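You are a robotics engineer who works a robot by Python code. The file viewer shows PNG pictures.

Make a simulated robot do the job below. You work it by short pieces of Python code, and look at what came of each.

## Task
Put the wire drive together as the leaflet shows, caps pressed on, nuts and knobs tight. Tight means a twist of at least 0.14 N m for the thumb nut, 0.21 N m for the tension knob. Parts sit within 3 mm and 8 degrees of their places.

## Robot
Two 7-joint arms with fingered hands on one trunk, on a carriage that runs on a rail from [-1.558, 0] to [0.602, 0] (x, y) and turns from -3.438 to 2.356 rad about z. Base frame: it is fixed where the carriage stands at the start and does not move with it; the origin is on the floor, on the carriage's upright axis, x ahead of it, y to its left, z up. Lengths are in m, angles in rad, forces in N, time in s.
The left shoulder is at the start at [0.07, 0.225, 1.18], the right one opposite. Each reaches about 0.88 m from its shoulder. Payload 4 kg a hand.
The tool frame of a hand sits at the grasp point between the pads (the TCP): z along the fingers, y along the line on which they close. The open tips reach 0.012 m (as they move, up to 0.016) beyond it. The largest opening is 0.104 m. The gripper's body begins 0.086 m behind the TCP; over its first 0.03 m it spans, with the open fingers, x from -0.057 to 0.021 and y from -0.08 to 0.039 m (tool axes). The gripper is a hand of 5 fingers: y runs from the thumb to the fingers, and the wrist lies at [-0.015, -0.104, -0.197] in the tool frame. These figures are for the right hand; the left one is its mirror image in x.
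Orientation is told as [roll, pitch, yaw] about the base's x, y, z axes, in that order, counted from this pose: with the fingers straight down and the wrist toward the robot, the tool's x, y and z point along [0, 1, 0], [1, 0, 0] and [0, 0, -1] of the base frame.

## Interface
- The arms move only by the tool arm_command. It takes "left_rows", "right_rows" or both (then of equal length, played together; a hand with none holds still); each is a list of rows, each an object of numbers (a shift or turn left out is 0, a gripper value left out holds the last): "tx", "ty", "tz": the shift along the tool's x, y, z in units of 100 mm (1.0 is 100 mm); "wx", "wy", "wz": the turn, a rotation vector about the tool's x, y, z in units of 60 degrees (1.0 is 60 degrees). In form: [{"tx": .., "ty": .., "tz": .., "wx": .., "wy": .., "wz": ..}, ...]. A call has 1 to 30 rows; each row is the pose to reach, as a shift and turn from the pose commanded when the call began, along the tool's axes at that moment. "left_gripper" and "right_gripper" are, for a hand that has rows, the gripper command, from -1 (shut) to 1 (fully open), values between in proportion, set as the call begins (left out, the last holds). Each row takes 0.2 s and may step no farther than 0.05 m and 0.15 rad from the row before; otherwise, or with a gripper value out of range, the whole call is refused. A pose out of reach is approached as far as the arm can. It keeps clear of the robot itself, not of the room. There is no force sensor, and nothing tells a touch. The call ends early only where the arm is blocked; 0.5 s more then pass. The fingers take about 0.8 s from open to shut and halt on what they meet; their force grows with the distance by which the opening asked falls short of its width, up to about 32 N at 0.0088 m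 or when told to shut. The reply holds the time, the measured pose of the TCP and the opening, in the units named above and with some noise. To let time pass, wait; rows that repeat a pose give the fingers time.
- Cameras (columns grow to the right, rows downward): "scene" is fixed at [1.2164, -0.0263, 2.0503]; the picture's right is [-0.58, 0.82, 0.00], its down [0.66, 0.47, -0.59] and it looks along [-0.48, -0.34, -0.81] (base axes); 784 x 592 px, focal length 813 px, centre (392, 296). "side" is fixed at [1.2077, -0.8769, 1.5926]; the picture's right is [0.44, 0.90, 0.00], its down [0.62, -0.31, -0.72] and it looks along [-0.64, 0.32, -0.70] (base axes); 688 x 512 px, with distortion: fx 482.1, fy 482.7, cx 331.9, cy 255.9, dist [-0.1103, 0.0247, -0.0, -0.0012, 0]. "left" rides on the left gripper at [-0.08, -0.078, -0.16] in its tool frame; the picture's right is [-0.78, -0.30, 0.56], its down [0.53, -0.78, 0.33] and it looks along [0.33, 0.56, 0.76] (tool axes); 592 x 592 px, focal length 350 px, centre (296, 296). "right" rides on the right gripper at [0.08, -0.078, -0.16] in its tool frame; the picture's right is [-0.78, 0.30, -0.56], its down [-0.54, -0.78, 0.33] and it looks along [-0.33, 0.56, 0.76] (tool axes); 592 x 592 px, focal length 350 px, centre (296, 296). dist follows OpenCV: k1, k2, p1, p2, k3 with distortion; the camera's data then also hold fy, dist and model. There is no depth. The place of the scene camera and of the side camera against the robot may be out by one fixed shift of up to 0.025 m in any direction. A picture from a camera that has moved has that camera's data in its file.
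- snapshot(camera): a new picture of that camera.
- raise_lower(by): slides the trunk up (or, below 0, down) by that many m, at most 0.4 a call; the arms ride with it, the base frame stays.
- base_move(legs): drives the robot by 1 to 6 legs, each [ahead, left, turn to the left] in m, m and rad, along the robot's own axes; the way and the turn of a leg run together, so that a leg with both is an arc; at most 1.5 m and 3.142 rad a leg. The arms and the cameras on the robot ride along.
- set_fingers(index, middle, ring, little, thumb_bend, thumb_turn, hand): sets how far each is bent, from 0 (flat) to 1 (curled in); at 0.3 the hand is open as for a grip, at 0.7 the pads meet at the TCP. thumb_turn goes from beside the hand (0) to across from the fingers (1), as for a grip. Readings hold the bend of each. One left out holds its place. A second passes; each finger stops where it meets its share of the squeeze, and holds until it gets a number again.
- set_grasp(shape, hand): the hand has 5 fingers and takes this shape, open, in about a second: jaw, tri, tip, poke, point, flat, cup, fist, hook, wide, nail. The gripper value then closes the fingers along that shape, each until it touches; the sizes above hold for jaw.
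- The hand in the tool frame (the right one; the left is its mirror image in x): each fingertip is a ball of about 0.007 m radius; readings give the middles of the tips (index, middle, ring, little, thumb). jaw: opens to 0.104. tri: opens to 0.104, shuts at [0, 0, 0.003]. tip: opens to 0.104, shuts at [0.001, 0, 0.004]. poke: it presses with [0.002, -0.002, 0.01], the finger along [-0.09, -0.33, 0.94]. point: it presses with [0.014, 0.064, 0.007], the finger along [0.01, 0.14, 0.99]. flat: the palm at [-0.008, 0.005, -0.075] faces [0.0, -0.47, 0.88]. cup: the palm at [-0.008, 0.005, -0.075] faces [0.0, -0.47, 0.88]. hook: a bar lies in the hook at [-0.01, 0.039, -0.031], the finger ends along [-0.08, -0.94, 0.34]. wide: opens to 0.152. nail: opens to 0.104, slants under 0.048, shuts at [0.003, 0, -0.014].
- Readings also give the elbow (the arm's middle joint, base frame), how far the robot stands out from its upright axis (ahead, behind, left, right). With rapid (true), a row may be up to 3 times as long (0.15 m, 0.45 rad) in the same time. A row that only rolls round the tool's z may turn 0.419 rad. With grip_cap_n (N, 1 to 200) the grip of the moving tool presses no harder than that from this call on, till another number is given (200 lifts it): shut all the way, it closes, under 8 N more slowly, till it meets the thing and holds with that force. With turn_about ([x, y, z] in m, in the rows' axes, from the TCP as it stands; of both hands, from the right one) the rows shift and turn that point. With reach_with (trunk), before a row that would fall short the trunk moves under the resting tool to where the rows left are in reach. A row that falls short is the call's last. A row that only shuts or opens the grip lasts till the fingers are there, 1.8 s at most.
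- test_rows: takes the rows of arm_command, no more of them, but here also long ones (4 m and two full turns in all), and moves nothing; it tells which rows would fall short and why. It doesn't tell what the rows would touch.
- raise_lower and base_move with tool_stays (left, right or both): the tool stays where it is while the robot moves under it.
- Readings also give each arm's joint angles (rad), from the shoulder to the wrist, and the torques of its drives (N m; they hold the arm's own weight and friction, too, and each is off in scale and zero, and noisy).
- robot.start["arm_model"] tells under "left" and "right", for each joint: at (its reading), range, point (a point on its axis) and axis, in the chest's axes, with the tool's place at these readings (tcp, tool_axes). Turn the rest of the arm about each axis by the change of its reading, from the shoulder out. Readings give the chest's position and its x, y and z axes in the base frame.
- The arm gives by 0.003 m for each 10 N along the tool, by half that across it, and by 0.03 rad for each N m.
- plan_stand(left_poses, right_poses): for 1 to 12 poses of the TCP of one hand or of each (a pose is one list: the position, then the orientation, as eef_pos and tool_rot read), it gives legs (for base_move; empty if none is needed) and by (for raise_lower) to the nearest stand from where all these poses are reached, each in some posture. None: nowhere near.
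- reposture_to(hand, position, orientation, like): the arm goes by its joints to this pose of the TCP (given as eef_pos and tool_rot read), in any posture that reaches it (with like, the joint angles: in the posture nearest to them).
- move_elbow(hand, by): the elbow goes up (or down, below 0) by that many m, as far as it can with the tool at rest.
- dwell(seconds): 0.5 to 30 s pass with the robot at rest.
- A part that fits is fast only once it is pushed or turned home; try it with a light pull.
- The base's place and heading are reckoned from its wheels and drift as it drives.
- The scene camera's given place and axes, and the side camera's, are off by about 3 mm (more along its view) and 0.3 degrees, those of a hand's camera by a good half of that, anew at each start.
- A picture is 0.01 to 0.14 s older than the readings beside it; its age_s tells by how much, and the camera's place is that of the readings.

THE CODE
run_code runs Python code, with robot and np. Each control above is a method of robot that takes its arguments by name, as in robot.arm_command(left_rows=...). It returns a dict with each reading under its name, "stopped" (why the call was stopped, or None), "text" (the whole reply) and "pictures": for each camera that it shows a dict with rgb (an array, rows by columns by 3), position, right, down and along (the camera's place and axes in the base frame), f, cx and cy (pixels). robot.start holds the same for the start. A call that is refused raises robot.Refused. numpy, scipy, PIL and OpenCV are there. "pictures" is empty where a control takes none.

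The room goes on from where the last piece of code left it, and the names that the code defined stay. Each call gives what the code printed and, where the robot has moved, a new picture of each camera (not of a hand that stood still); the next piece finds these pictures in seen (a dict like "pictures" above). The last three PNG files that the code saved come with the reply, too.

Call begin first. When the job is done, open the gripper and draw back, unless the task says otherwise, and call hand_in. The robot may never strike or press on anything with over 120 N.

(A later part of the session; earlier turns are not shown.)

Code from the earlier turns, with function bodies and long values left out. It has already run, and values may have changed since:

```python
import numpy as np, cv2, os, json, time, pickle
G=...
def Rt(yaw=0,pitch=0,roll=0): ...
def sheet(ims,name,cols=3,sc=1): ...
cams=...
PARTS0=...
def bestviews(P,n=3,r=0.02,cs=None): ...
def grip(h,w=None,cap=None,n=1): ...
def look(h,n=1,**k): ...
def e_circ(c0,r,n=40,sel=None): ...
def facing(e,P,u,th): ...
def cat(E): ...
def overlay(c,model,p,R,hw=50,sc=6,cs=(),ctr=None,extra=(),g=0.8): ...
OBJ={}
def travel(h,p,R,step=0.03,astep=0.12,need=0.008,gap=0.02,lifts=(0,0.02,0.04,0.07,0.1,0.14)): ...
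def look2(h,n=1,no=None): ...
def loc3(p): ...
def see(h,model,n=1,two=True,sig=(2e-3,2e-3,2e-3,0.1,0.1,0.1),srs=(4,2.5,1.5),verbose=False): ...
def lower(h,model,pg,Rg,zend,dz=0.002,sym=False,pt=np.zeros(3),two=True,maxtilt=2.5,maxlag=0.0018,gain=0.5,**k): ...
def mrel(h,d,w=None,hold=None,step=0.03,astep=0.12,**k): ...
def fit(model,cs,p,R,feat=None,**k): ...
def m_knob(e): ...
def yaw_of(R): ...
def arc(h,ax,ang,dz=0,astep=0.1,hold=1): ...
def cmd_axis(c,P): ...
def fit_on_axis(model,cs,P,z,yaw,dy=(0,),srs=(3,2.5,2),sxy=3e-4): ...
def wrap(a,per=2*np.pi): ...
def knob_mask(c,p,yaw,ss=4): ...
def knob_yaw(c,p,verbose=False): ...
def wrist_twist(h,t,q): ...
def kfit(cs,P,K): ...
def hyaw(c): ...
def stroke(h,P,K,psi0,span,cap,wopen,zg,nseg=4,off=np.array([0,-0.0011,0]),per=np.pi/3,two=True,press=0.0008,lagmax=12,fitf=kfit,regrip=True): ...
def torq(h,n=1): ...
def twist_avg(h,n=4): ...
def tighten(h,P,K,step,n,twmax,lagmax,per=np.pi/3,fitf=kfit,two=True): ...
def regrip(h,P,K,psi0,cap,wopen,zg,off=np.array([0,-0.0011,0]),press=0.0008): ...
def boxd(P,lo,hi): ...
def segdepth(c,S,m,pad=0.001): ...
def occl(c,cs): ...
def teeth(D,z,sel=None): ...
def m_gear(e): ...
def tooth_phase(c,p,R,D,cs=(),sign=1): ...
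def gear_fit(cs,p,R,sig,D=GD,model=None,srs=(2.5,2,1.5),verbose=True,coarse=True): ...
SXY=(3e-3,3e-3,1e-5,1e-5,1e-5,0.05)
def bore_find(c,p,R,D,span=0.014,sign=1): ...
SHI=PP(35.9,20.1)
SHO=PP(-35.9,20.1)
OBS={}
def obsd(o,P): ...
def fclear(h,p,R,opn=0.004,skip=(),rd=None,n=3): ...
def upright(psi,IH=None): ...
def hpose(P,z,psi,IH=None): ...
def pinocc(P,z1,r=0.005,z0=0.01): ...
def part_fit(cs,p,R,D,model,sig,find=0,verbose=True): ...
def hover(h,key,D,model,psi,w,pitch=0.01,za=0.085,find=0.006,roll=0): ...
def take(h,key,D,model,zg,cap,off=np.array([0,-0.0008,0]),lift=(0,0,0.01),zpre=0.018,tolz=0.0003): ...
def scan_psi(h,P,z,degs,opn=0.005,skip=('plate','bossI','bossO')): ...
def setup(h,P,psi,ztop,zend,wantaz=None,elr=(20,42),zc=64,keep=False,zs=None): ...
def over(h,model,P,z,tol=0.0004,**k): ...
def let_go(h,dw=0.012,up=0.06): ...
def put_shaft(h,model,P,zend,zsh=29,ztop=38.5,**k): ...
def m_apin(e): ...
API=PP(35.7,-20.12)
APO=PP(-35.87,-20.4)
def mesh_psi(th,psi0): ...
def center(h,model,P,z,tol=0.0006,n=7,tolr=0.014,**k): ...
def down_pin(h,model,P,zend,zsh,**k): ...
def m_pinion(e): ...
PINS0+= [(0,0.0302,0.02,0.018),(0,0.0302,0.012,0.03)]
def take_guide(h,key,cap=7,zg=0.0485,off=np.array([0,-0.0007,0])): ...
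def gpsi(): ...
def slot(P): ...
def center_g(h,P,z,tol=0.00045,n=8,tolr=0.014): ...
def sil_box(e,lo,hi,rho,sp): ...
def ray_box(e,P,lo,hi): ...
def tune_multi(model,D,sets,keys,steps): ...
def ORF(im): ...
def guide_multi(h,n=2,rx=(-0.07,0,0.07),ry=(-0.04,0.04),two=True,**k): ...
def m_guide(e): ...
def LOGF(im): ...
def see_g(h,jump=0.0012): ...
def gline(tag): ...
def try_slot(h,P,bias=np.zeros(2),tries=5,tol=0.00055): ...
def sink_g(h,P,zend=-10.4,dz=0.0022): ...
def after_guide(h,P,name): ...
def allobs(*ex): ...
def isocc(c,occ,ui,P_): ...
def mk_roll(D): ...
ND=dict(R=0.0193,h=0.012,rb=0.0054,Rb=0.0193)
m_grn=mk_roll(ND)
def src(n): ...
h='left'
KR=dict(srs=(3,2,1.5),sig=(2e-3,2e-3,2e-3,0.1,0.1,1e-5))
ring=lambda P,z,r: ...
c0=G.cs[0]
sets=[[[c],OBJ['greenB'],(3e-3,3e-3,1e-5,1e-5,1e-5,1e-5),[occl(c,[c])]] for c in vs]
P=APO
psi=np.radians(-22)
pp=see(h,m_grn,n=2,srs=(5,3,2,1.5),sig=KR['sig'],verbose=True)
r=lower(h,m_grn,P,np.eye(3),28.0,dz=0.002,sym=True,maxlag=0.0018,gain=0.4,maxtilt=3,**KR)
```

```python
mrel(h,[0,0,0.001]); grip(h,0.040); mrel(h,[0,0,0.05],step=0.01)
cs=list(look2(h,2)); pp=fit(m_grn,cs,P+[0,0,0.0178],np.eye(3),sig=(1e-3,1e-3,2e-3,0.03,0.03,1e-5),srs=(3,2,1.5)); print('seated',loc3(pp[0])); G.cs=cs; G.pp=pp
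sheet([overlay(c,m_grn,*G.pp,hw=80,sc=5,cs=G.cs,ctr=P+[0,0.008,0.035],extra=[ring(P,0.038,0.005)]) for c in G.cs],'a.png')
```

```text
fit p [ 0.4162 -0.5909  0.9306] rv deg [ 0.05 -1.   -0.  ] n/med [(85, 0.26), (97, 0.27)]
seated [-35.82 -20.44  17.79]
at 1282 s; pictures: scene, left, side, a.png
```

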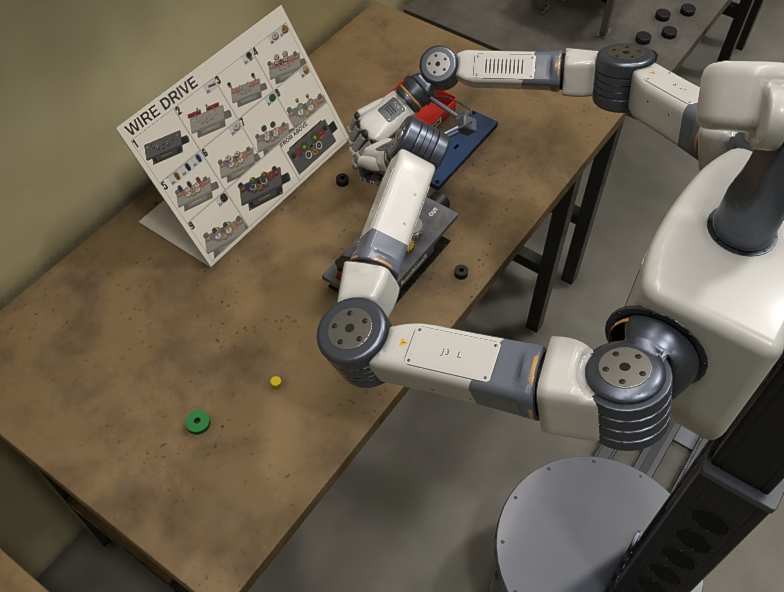

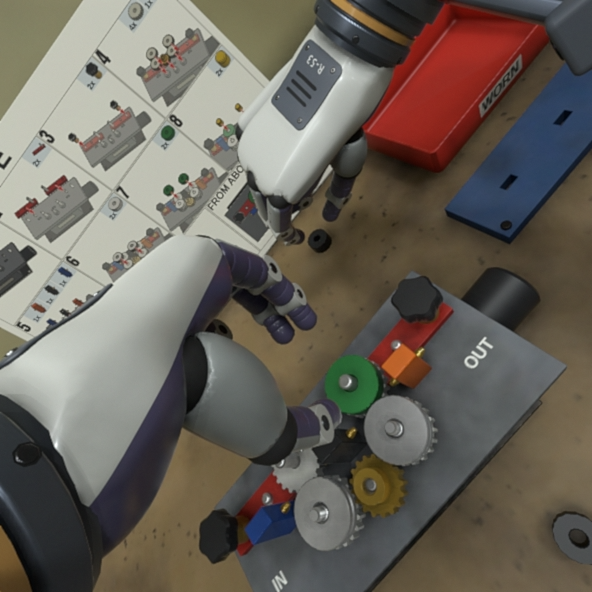

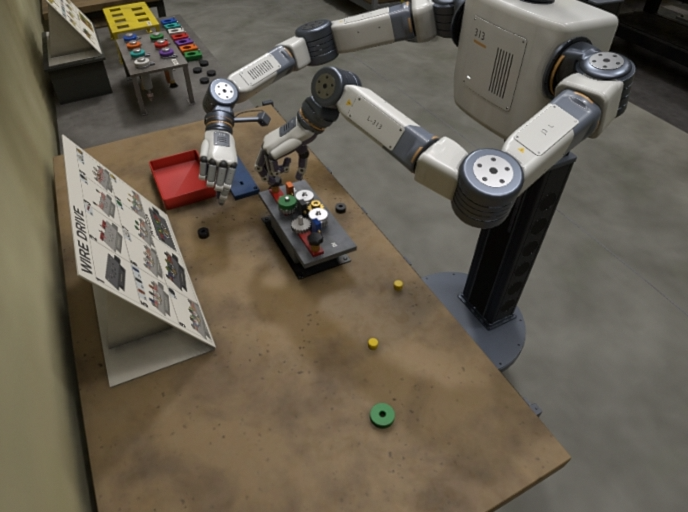

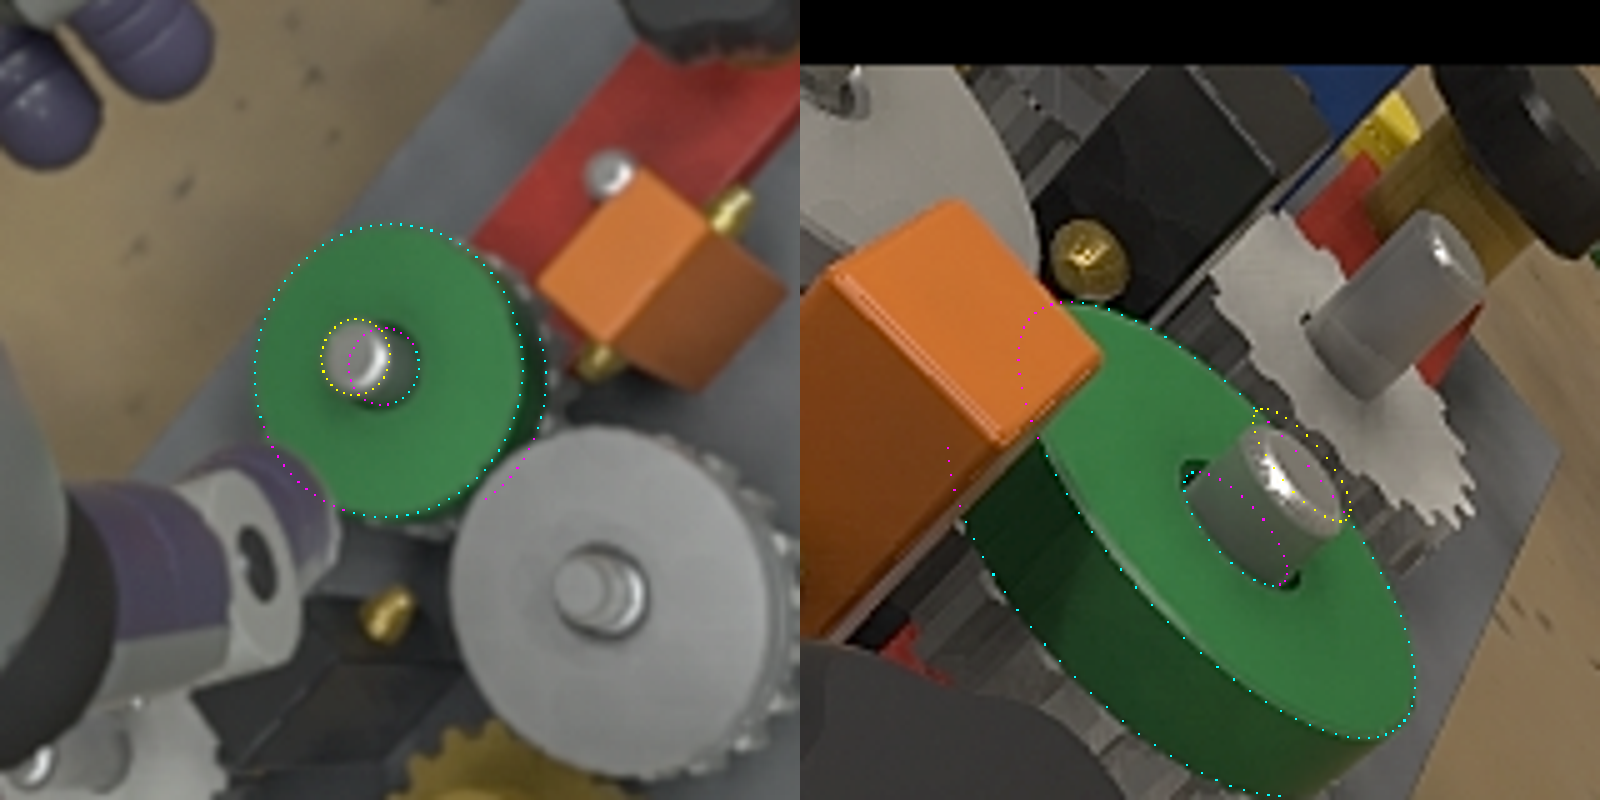

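```python
OBS['rAO']=('c',-35.85,-20.4,19.9,17.6,29.4); PINS0.append((-0.036,-0.0204,0.023,0.030))
G.occS=[];G.occO=[]
print(OBJ['greenA']); OBJ['greenA']=(OBJ['greenA'][0],np.eye(3))
hover(h,'greenA',ND,m_grn,0.1,0.047)
take(h,'greenA',ND,m_grn,0.0133,7)
```

```text
(array([ 0.9009, -0.6324,  0.8507]), array([[ 1.,  0., -0.],
       [-0.,  1., -0.],
       [ 0.,  0.,  1.]]))
fit p [ 0.9012 -0.6324  0.8507] rv deg [-0. -0. -0.] n/med [(126, 0.13)]
moved by [0.3 0.  0. ] n 208
servo left it 1 err mm [0.   0.28 0.54] mrad [-4.1 -1.  -0.9]
fit p [ 0.9012 -0.6324  0.8507] rv deg [-0. -0.  0.] n/med [(116, 0.16)]
servo left it 1 err mm [-0.74 -0.47  0.04] mrad [-4.5 -0.4 -0.7]
fit p [ 0.9009 -0.6332  0.8507] rv deg [-0. -0.  0.] n/med [(97, 0.12)]
shut 0.0322 in hand [ 0.43 -0.76 13.59] [ 9.3  9.8 10.2]
fit p [ 0.9011 -0.6318  0.8612] rv deg [ 0.42 -0.52  0.  ] n/med [(99, 0.11)]
lifted 10.5 0.0318 in hand [ 0.23 -1.29 12.87]
at 1294 s; pictures: scene, left, side, a.png
```

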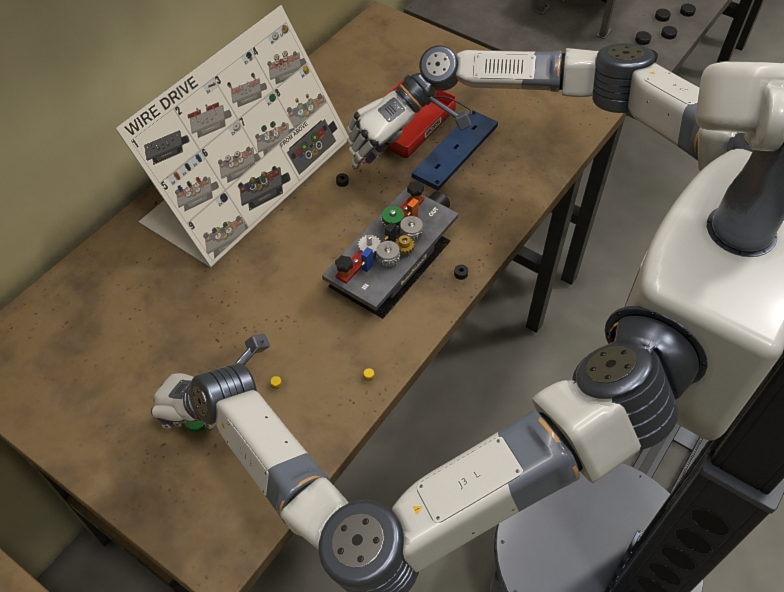

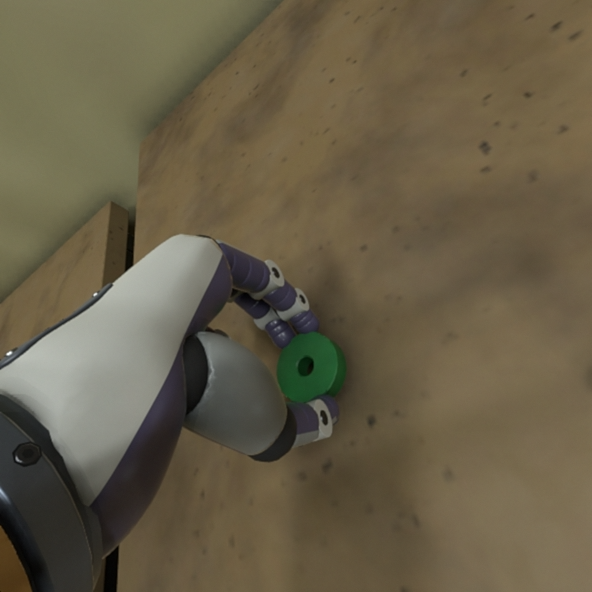

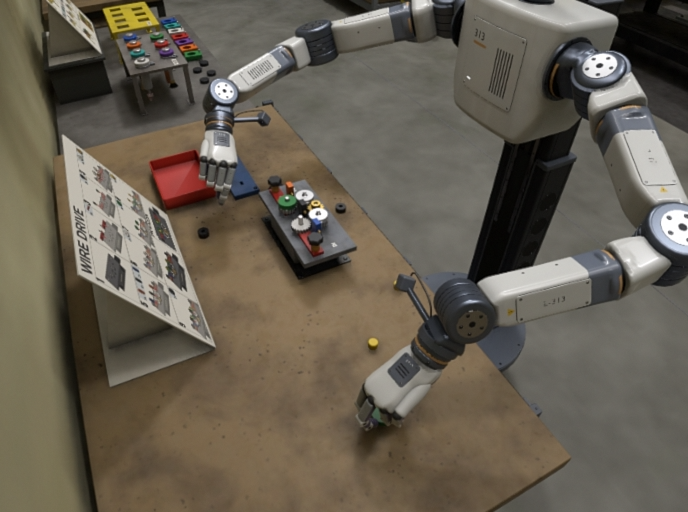

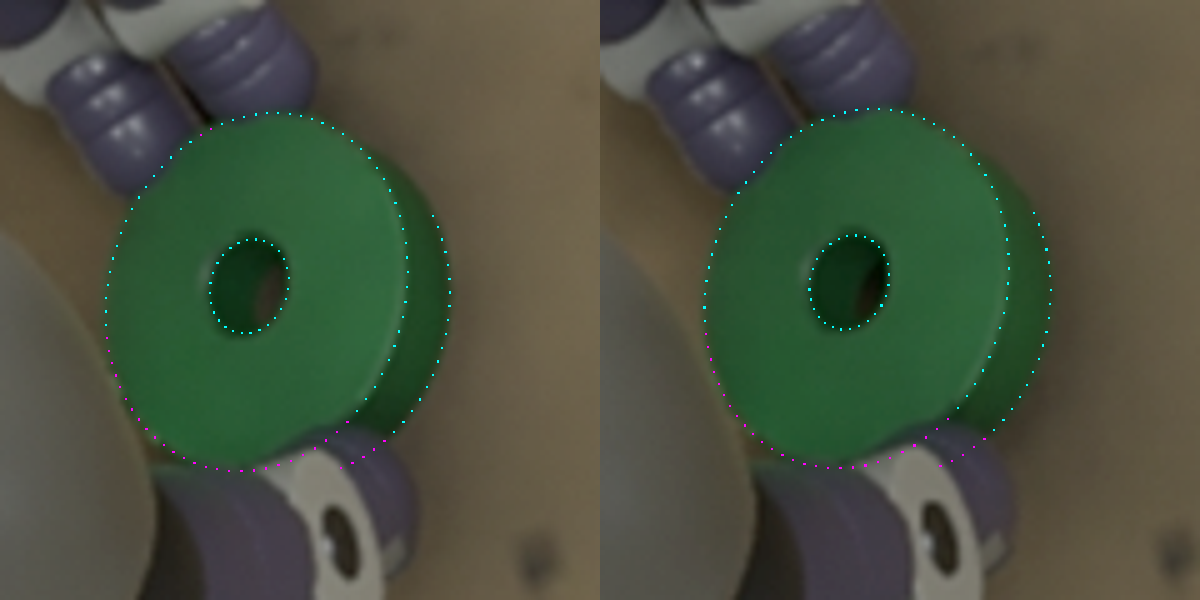

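```python
mrel(h,[0,0.0,0.125],step=0.014)
P=API; psi=np.radians(-21)
setup(h,P,psi,38,27,elr=(27,45),zc=64)
G.occS=pinocc(P,0.038); G.occO=allobs('apinI','gAI','armI')
pp=see(h,m_grn,n=2,srs=(5,3,2,1.5),sig=KR['sig'],verbose=True); print(loc3(pp[0]),(G.IH[0]*1000).round(2))
if G.fitq[0][1]<0.5 and np.linalg.norm((pp[0]-P)[:2])<0.005:
    ok=center(h,m_grn,P,41.5,**KR); print(ok)
sheet([overlay(c,m_grn,*G.pp,hw=80,sc=5,cs=G.cs,ctr=P+[0,0,0.04],extra=[ring(P,0.0375,0.005),ring(P,0.0176,0.005),ring(SHI,0.0385,0.004)]) for c in G.cs],'a.png')
```

```text
obs score 1.29 dist 0.178 el 41 az -172 ang 48 blk 0.00 [102. 176.] [ 0.4676 -0.7137  0.947 ] [ 1.35  0.17 -1.41  0.62  2.21 -1.03 -1.46]
fit p [ 0.488  -0.5924  0.9778] rv deg [  0.45  -2.17 -26.7 ] n/med [(93, 0.13), (107, 0.26)]
[ 35.98 -21.91  65.04] [ 1.6  -1.18 13.62]
  at [ 35.04 -20.94  42.5 ] err [-0.66 -0.82  1.  ] deg [-1.17 -1.21  0.  ] [(94, 0.21), (107, 0.39)] w 0.0315
  at [ 35.46 -19.78  41.6 ] err [-0.24  0.34  0.1 ] deg [ 0.06 -0.43 -0.  ] [(94, 0.22), (106, 0.37)] w 0.0315
True
at 1305 s; pictures: scene, right, left, side, a.png
```

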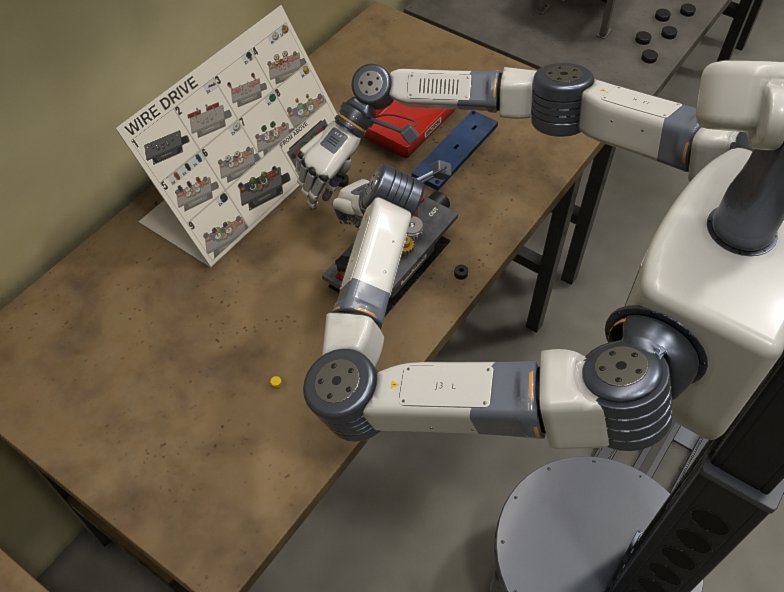

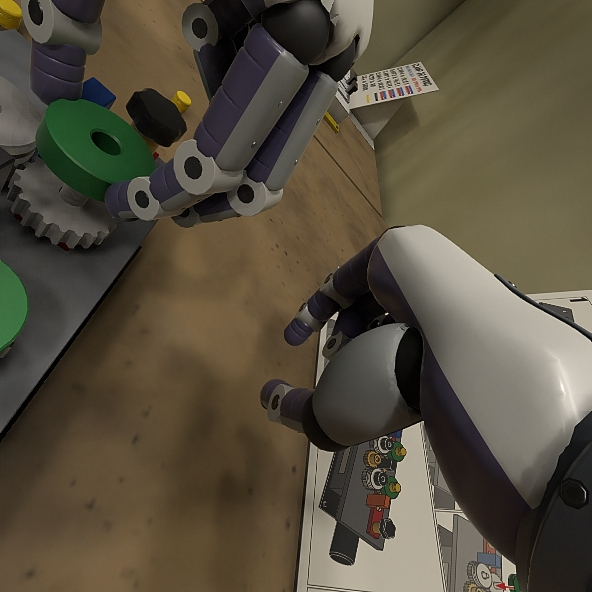

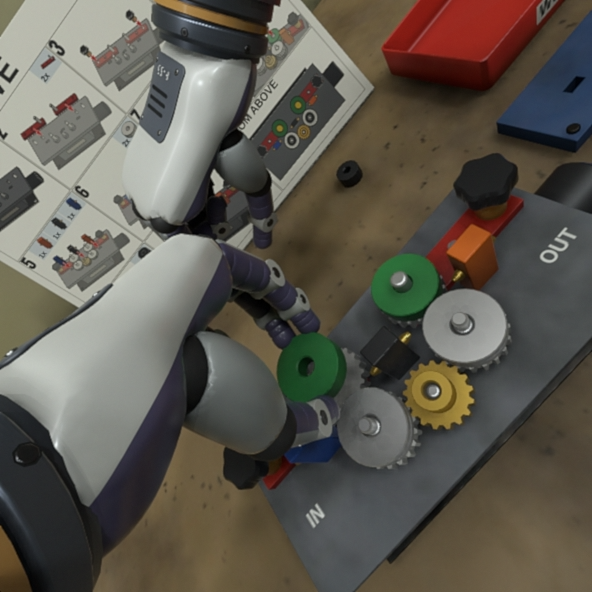

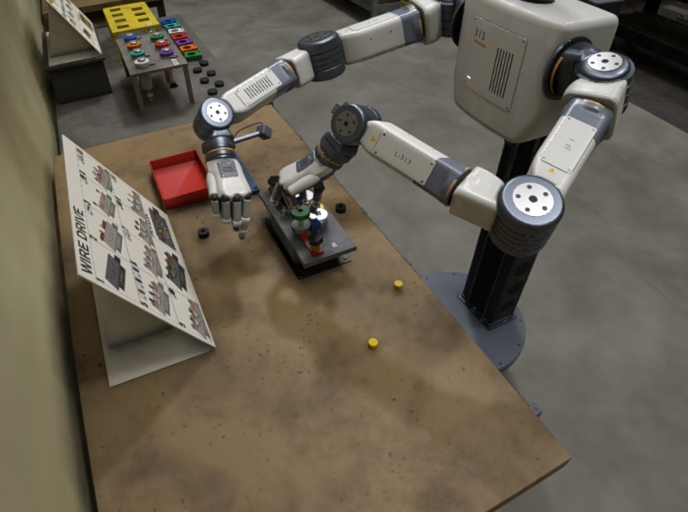

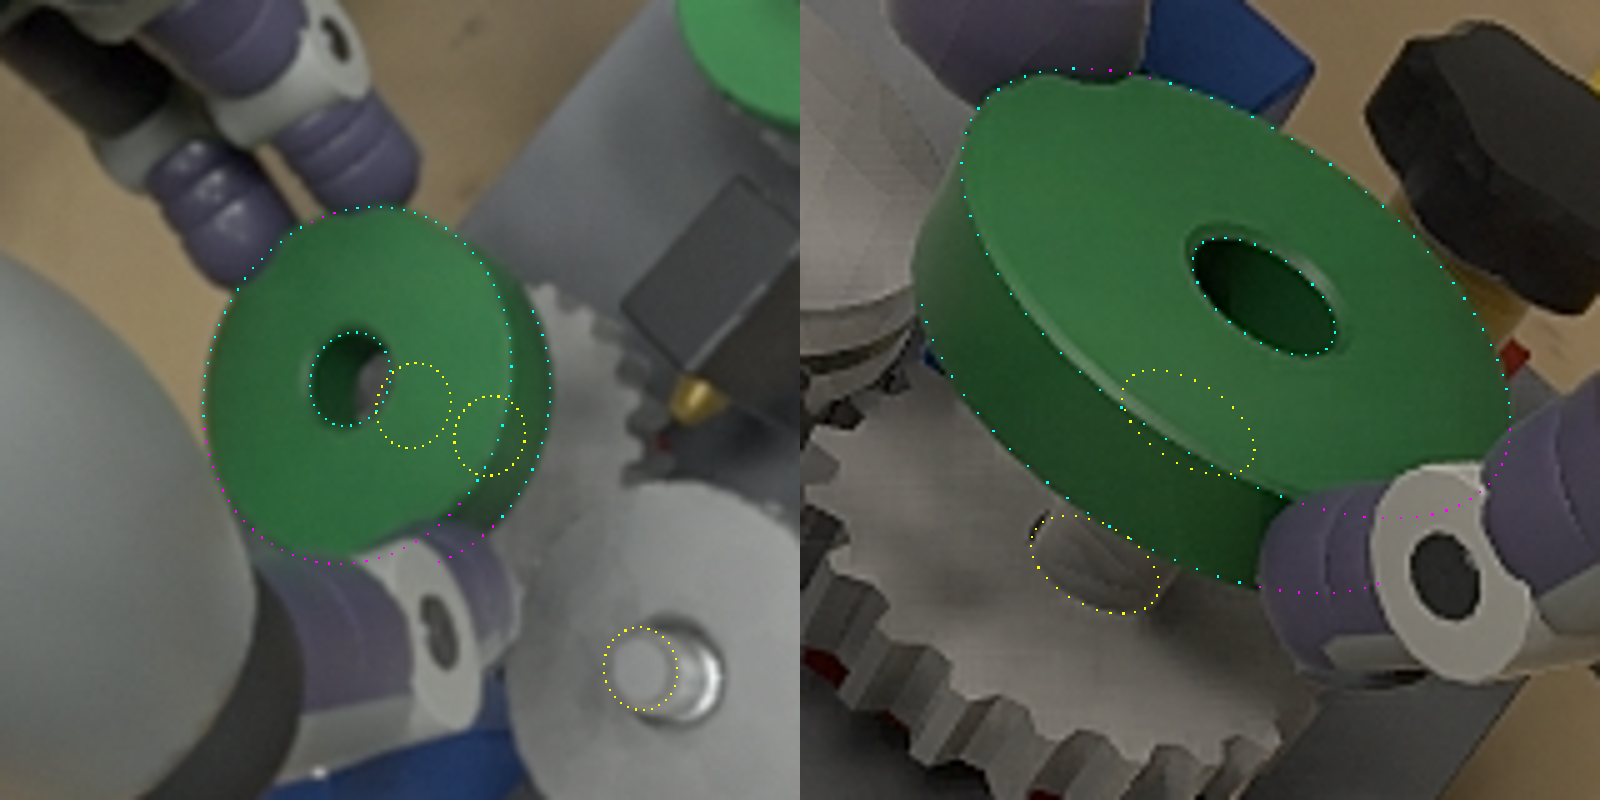

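```python
r=lower(h,m_grn,P,np.eye(3),29.3,dz=0.00205,sym=True,maxlag=0.0018,gain=0.4,maxtilt=3,**KR); print(r)
if r=='down':
    grip(h,0.040); mrel(h,[0,0,0.05],step=0.01)
    cs=list(look2(h,2)); pp=fit(m_grn,cs,P+[0,0,0.0178],np.eye(3),sig=(1e-3,1e-3,2e-3,0.03,0.03,1e-5),srs=(3,2,1.5)); print('seated',loc3(pp[0])); G.cs=cs; G.pp=pp
sheet([overlay(c,m_grn,*G.pp,hw=80,sc=5,cs=G.cs,ctr=P+[0,0.008,0.035],extra=[ring(P,0.0375,0.005)]) for c in G.cs],'a.png')
```

```text
at [ 35.53 -20.13  39.7 ] lag 0.15 deg [ 0.01 -0.31 -0.  ] [(94, 0.24), (105, 0.37)] w 0.0313 F [0.3 1.6 1.2]
  at [ 35.46 -19.68  37.68] lag 0.18 deg [ 1.06 -0.49 -0.  ] [(93, 0.21), (105, 0.45)] w 0.0318 F [-0.   1.3  1.1]
  at [ 35.71 -19.78  35.56] lag 0.11 deg [ 0.87  0.02 -0.  ] [(97, 0.27), (108, 0.4)] w 0.0325 F [-0.2  0.6  0.3]
  at [ 35.72 -19.91  33.71] lag 0.31 deg [ 0.97 -0.03 -0.  ] [(96, 0.24), (107, 0.44)] w 0.0326 F [-0.1  0.7  0.3]
  at [ 35.78 -19.94  32.15] lag 0.80 deg [ 1.2  -0.52 -0.  ] [(96, 0.23), (109, 0.43)] w 0.0326 F [-0.4  0.1  0.2]
  at [ 36.3  -19.75  29.59] lag 0.29 deg [ 1.27 -0.75 -0.  ] [(96, 0.24), (108, 0.5)] w 0.0326 F [0.5 1.5 0.9]
down
fit p [ 0.4878 -0.591   0.9307] rv deg [ 0.03 -0.79 -0.  ] n/med [(78, 0.26), (119, 0.32)]
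seated [ 35.84 -20.51  17.86]
at 1313 s; pictures: scene, left, side, a.png
```

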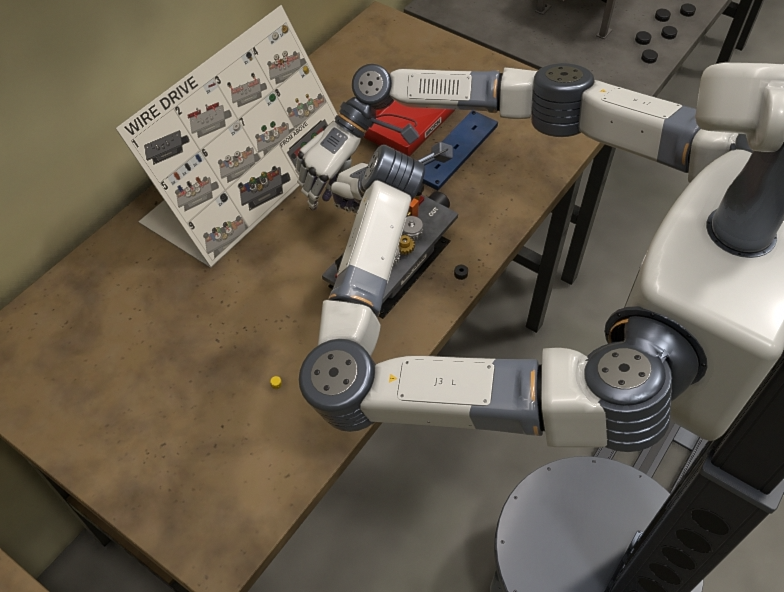

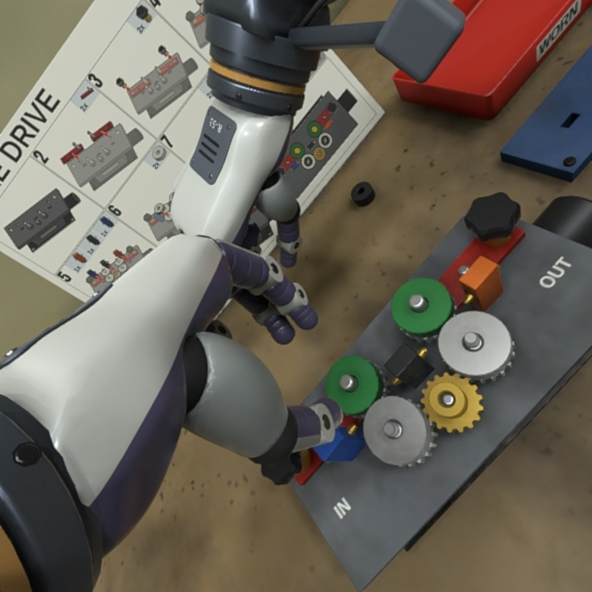

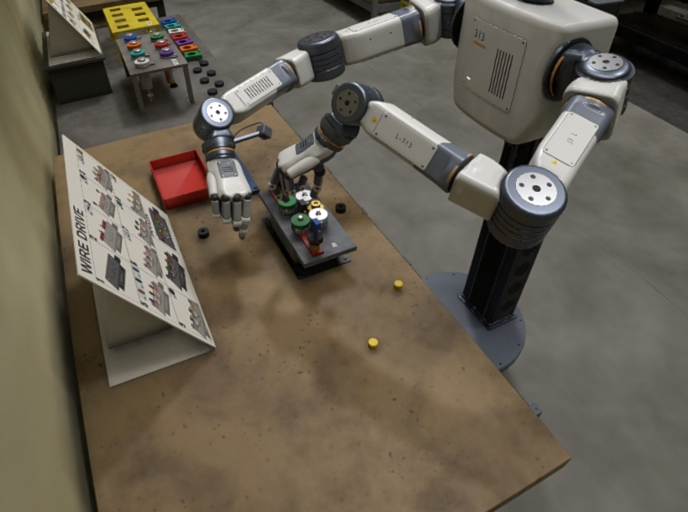

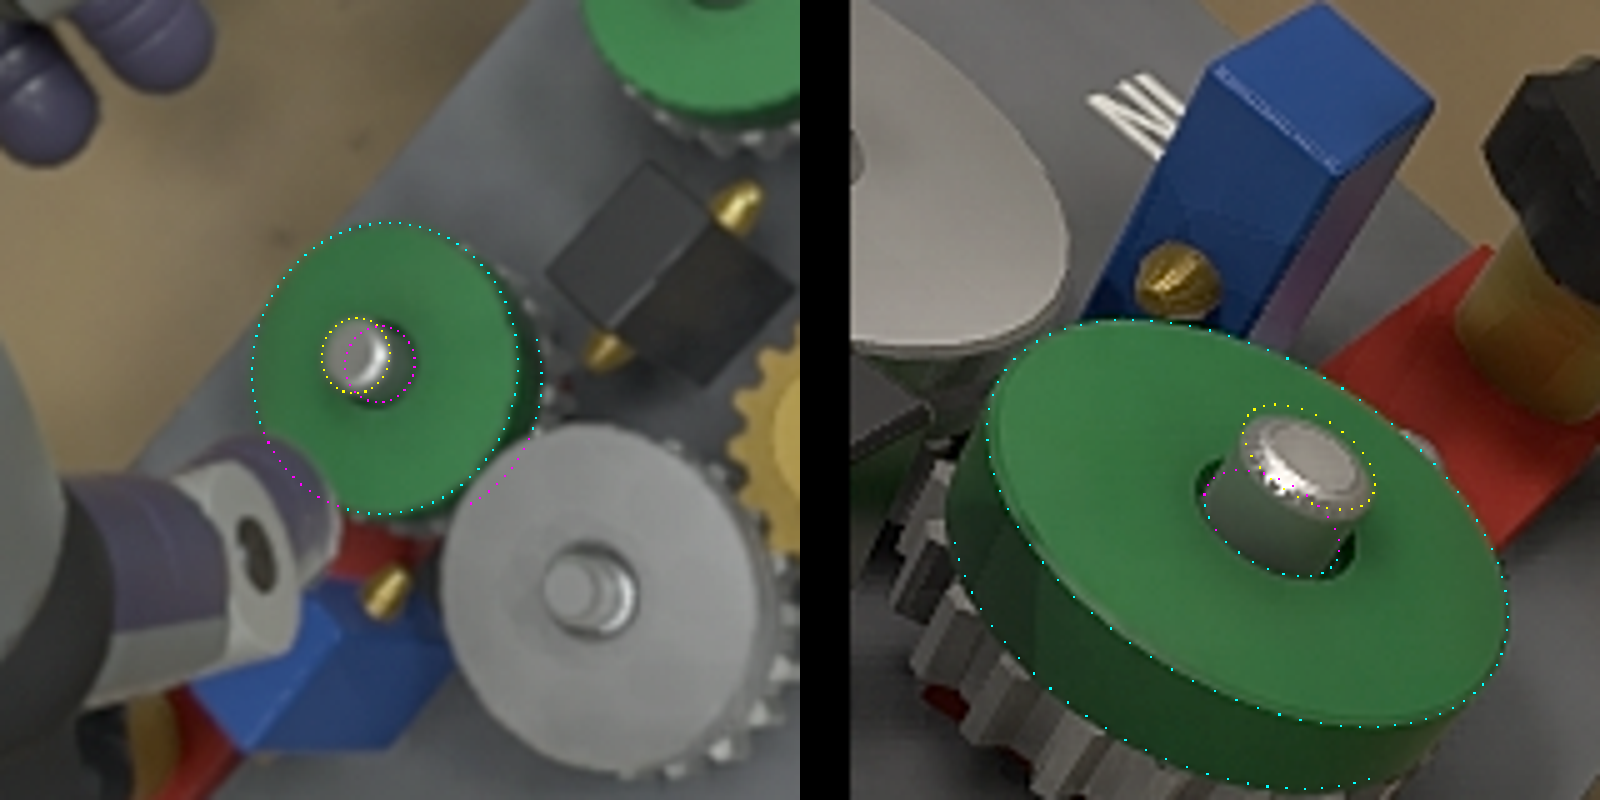

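```python
OBS['rAI']=('c',35.8,-20.4,19.9,17.6,29.4); PINS0.append((0.036,-0.0204,0.023,0.030))
G.occS=[];G.occO=[]
open('lib41.py','w').write('''
def e_sides(e,R,z0,z1,n=8):
    d=np.hypot(e[0],e[1]); a0=np.arctan2(e[1],e[0]); da=np.arccos(min(1,R/max(d,1e-6))); P=[]
    for a in (a0-da,a0+da): P+=[(R*np.cos(a),R*np.sin(a),z) for z in np.linspace(z0,z1,n)]
    P=np.array(P); return P,np.tile([0,0,1.],(len(P),1))
def mk_cap(D):
    def m(e):
        return cat([e_circ((0,0,D['h']),D['R'],56),e_circ((0,0,0.0004),D['Rb'],56,lambda P,u:facing(e,P,u,0.2)),e_sides(e,D['Rb'],0.002,D['h']-0.002,6)])
    return m
''');exec(open('lib41.py').read())
CD=dict(R=0.0087,Rb=0.0088,h=0.012); m_cap=mk_cap(CD)
print(src('part_fit'))
p=PARTS0['capB']; grip(h,0.030)
travel(h,p+[0,0,0.07],Rt(0.1,0.01),step=0.025); c0=look(h,2)
pp=fit(m_cap,[c0],p,np.eye(3),sig=(4e-3,4e-3,1e-5,1e-5,1e-5,1e-5),srs=(7,4,2,1.5)); OBJ['capB']=pp
idx=bestviews(pp[0],n=4,r=0.012); vs=[c0]+[cams[i] for i in idx]
print([(c['cam'],round(float(np.linalg.norm(c['position']-pp[0])),3)) for c in vs])
sets=[[[c],pp,(3e-3,3e-3,1e-5,1e-5,1e-5,1e-5),[occl(c,[c])]] for c in vs]
for s in sets: s[1]=fit(m_cap,s[0],*s[1],sig=s[2],srs=(4,2))
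tune_multi(m_cap,CD,sets,['R','h','Rb'],(0.0004,0.0002,0.0001))
sheet([overlay(s[0][0],m_cap,*s[1],hw=28,sc=9) for s in sets],'a.png')
```

```text
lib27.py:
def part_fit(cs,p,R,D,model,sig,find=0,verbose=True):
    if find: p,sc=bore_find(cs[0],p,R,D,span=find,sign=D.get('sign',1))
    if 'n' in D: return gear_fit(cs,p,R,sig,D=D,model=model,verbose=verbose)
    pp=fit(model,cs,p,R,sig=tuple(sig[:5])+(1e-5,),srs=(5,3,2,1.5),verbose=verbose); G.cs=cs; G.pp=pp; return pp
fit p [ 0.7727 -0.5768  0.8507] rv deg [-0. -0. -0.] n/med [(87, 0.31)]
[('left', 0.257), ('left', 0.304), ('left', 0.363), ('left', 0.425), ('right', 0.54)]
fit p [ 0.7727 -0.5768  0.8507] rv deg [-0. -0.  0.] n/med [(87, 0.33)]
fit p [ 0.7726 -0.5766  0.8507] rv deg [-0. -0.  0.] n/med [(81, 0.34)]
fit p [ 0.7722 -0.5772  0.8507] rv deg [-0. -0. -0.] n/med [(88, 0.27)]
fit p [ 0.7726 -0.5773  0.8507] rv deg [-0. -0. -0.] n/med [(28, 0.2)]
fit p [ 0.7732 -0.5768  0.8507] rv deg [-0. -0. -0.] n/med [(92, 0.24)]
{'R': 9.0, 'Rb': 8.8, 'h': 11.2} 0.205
at 1317 s; pictures: scene, left, side, a.png
```

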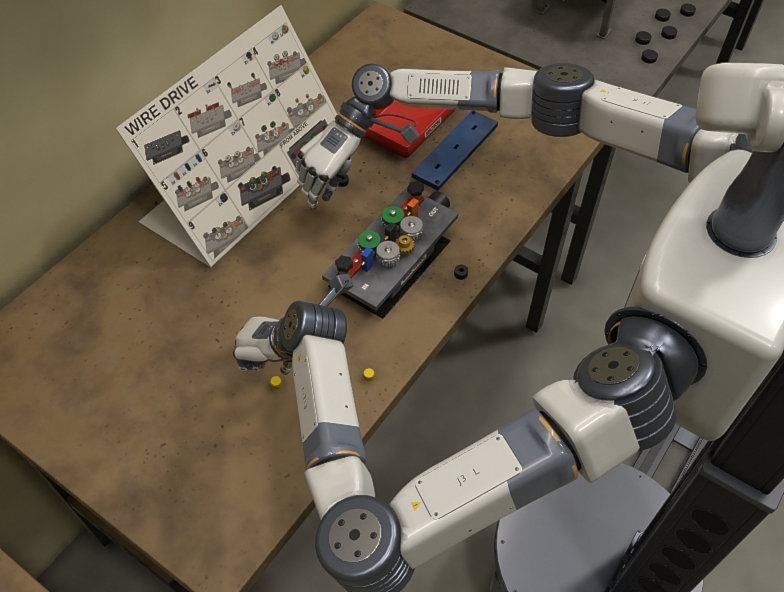

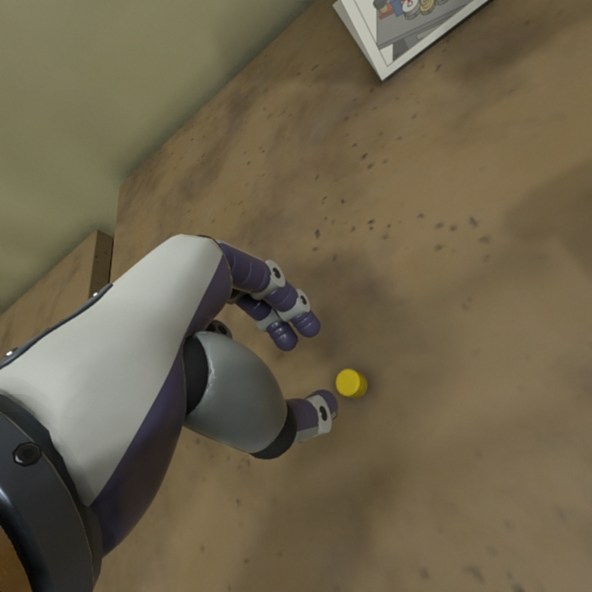

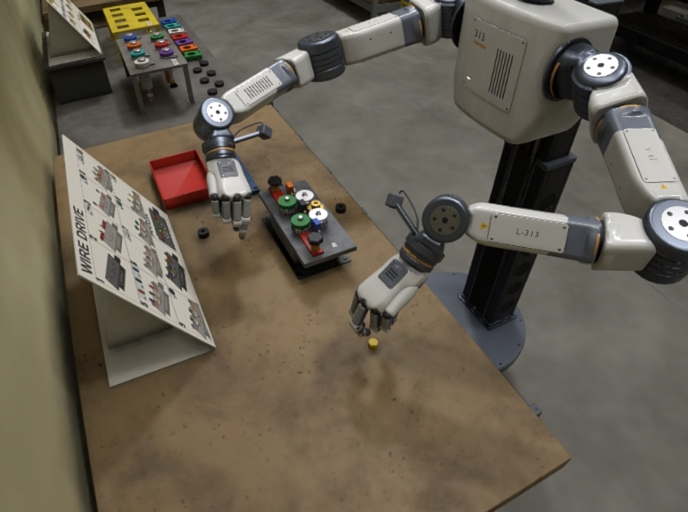

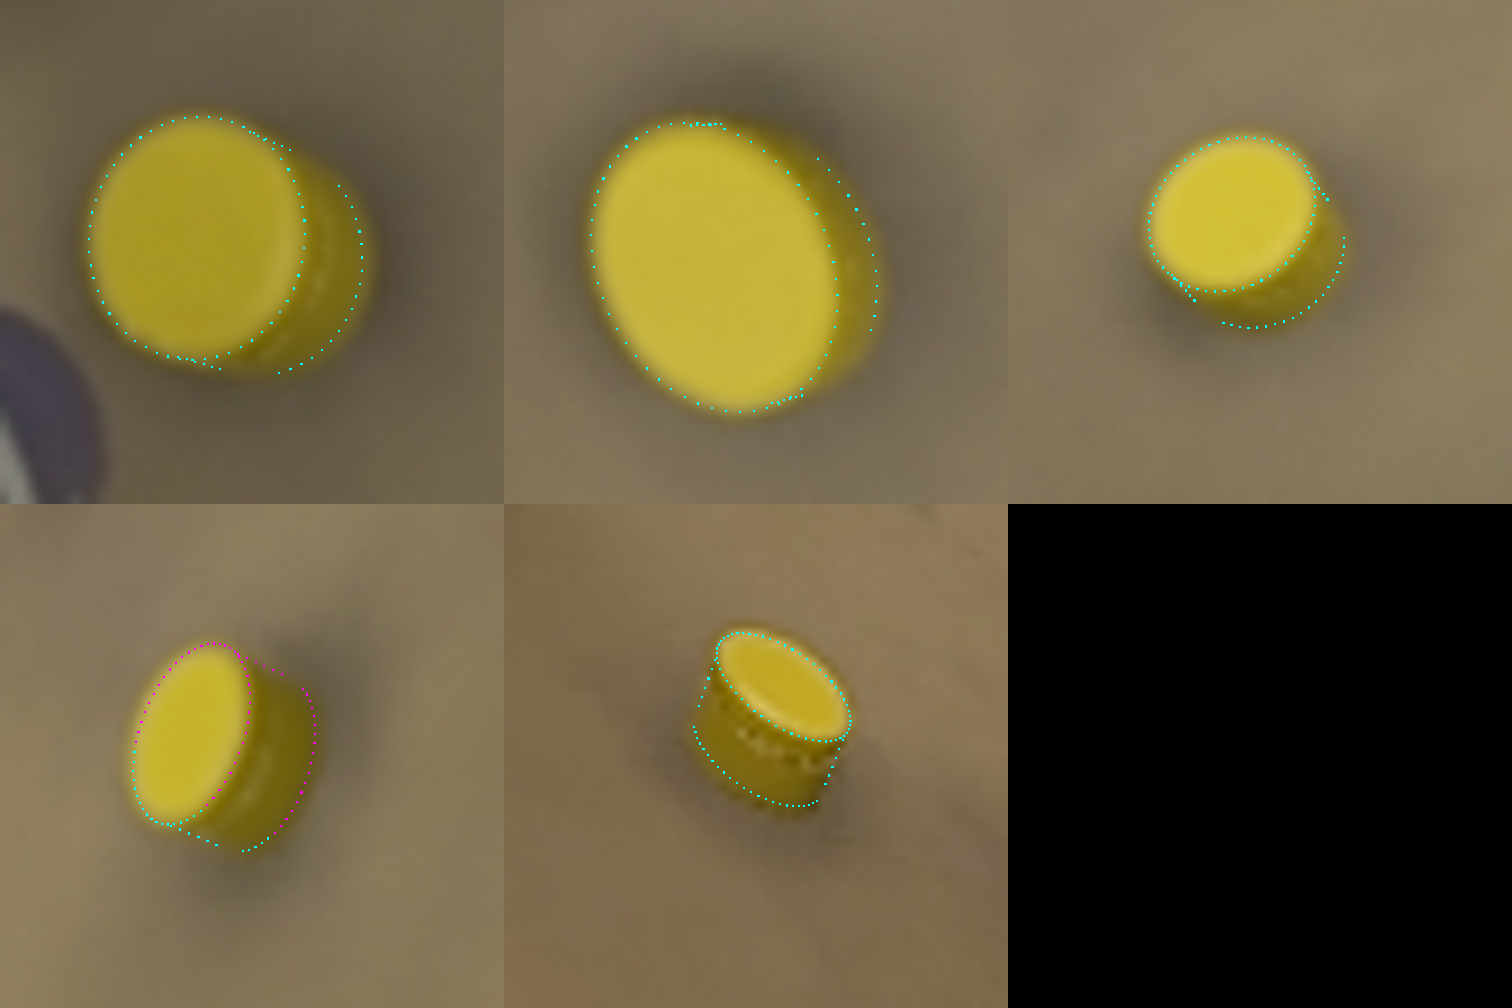

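```python
CD.update(R=0.009,Rb=0.009,h=0.0115)
_part_fit=part_fit
def part_fit(cs,p,R,D,model,sig,find=0,verbose=True):
    if 'rb' not in D:
        pp=fit(model,cs,p,R,sig=tuple(sig[:5])+(1e-5,),srs=(7,4,2,1.5) if find else (4,2,1.5),verbose=verbose); G.cs=cs; G.pp=pp; return pp
    return _part_fit(cs,p,R,D,model,sig,find=find,verbose=verbose)
G.Rg=Rt(0.1,0.01); OBJ['capB']=part_fit([c0],*OBJ['capB'],CD,m_cap,SXY)
take(h,'capB',CD,m_cap,0.0133,6,off=np.array([0,0.0003,0]))
print(np.array(G.last['left_fingertips']).round(4))
```

```text
fit p [ 0.7727 -0.5769  0.8507] rv deg [-0. -0. -0.] n/med [(87, 0.13)]
servo left it 1 err mm [0.25 0.3  0.72] mrad [-1.9 -0.7  1.9]
fit p [ 0.7728 -0.577   0.8507] rv deg [-0. -0. -0.] n/med [(79, 0.14)]
servo left it 1 err mm [ 0.6  -0.15  0.27] mrad [-1.4 -0.5  2.3]
fit p [ 0.7732 -0.5774  0.8507] rv deg [-0. -0. -0.] n/med [(42, 0.22)]
shut 0.0101 in hand [-0.18 -0.1  13.58] [ 9.7  9.4 10.6]
fit p [ 0.773  -0.5772  0.8613] rv deg [-0.5   0.18  0.03] n/med [(46, 0.15)]
lifted 10.6 0.0101 in hand [-0.49 -0.28 13.02]
[[-0.0086  0.0113  0.004 ]
 [ 0.0097  0.0093  0.0043]
 [ 0.0247 -0.0054 -0.0656]
 [ 0.0375 -0.006  -0.0696]
 [-0.0003 -0.0146  0.0028]]
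at 1325 s; pictures: scene, left, side, a.png
```

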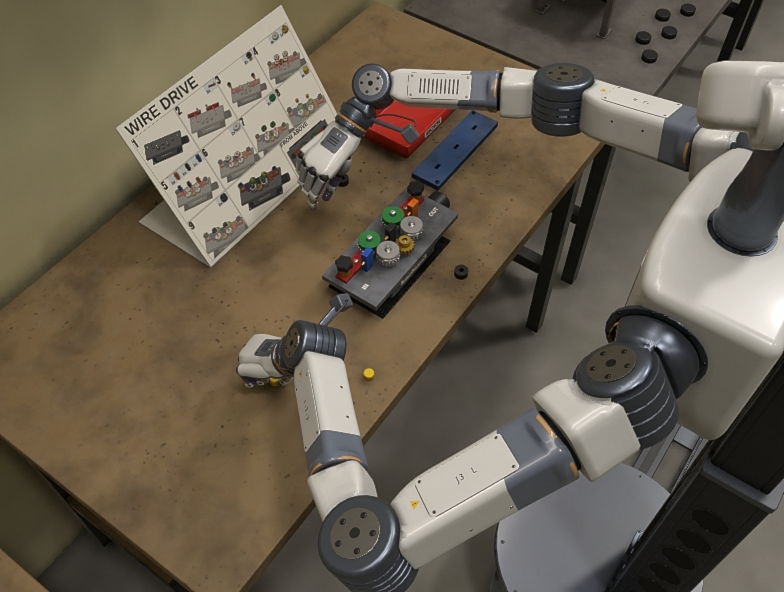

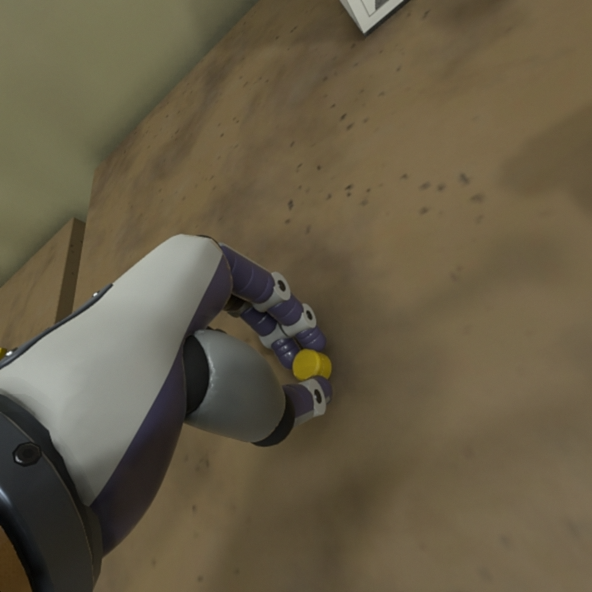

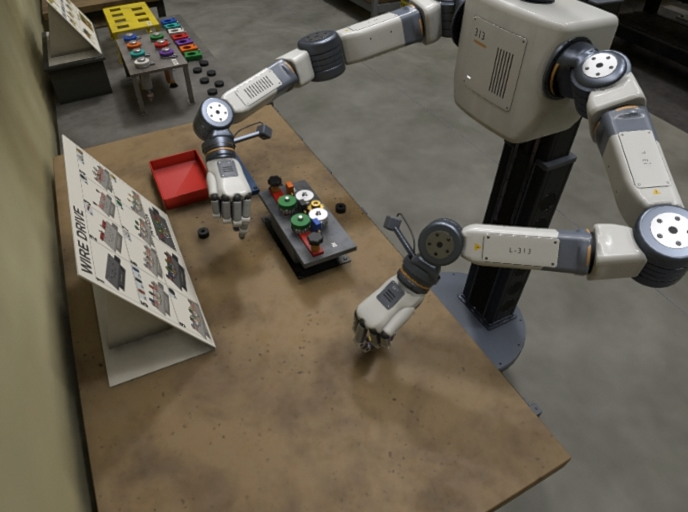

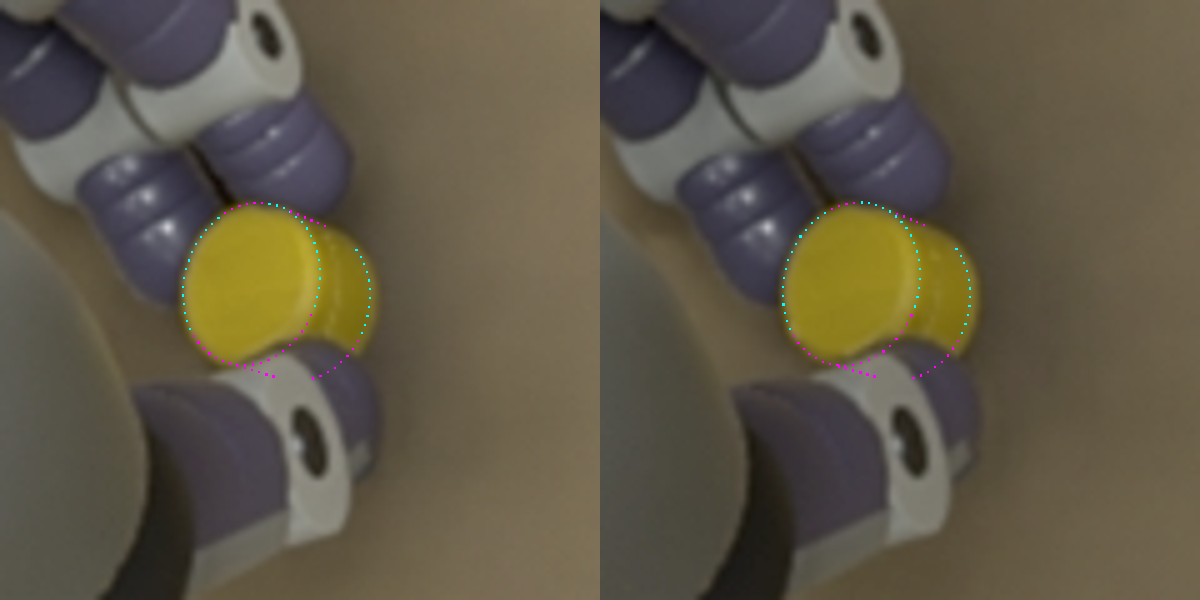

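```python
mrel(h,[0,0.0,0.125],step=0.014)
P=APO; scan_psi(h,P,30,(-20,-10,0,10,20))
psi=np.radians(-5)
setup(h,P,psi,37.5,30,wantaz=178,elr=(20,35),zc=60)
G.occS=[]; G.occO=allobs('apinO','gAO','armO','rAO')
KC=dict(srs=(3,2,1.5),sig=(2e-3,2e-3,2e-3,0.06,0.06,1e-5))
pp=see(h,m_cap,n=2,srs=(6,4,2,1.5),sig=KC['sig'],verbose=True); print(loc3(pp[0]),(G.IH[0]*1000).round(2))
sheet([overlay(c,m_cap,*G.pp,hw=80,sc=5,cs=G.cs,ctr=P+[0,0,0.05],extra=[ring(P,0.0367,0.005),ring(P,0.0375,0.004),ring(P,0.029,0.0198)]) for c in G.cs],'a.png')
```

```text
-20 0.0001 [ 1.28  0.29 -1.39  1.6   0.77 -1.28  0.98] [('apinO', 1.0), ('rAO', 1.6), ('rSO', 3.0)]
-10 0.0001 [ 1.27  0.25 -1.38  1.6   0.69 -1.41  1.14] [('apinO', 1.0), ('rAO', 1.6), ('rSO', 2.7)]
0 0.0 [ 1.26  0.2  -1.37  1.57  0.63 -1.53  1.29] [('apinO', 1.0), ('rAO', 1.6), ('rSO', 2.6)]
10 0.0001 [ 1.29  0.15 -1.42  1.53  0.64 -1.62  1.47] [('apinO', 1.0), ('rAO', 1.6), ('rSO', 2.7)]
20 0.0 [ 1.25  0.09 -1.36  1.47  0.58 -1.74  1.57] [('apinO', 0.9), ('rAO', 1.6), ('rSO', 3.1)]
obs score 1.32 dist 0.183 el 23 az 177 ang 48 blk 0.00 [113. 161.] [ 0.3712 -0.7096  0.9401] [ 1.16  0.47 -1.2   0.85  2.37 -0.94 -1.6 ]
fit p [ 0.4144 -0.591   0.9759] rv deg [  3.77  -1.66 -10.79] n/med [(49, 0.38), (48, 0.27)]
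[-37.63 -20.54  63.08] [-1.47 -1.14 11.48]
at 1332 s; pictures: scene, right, left, side, a.png
```

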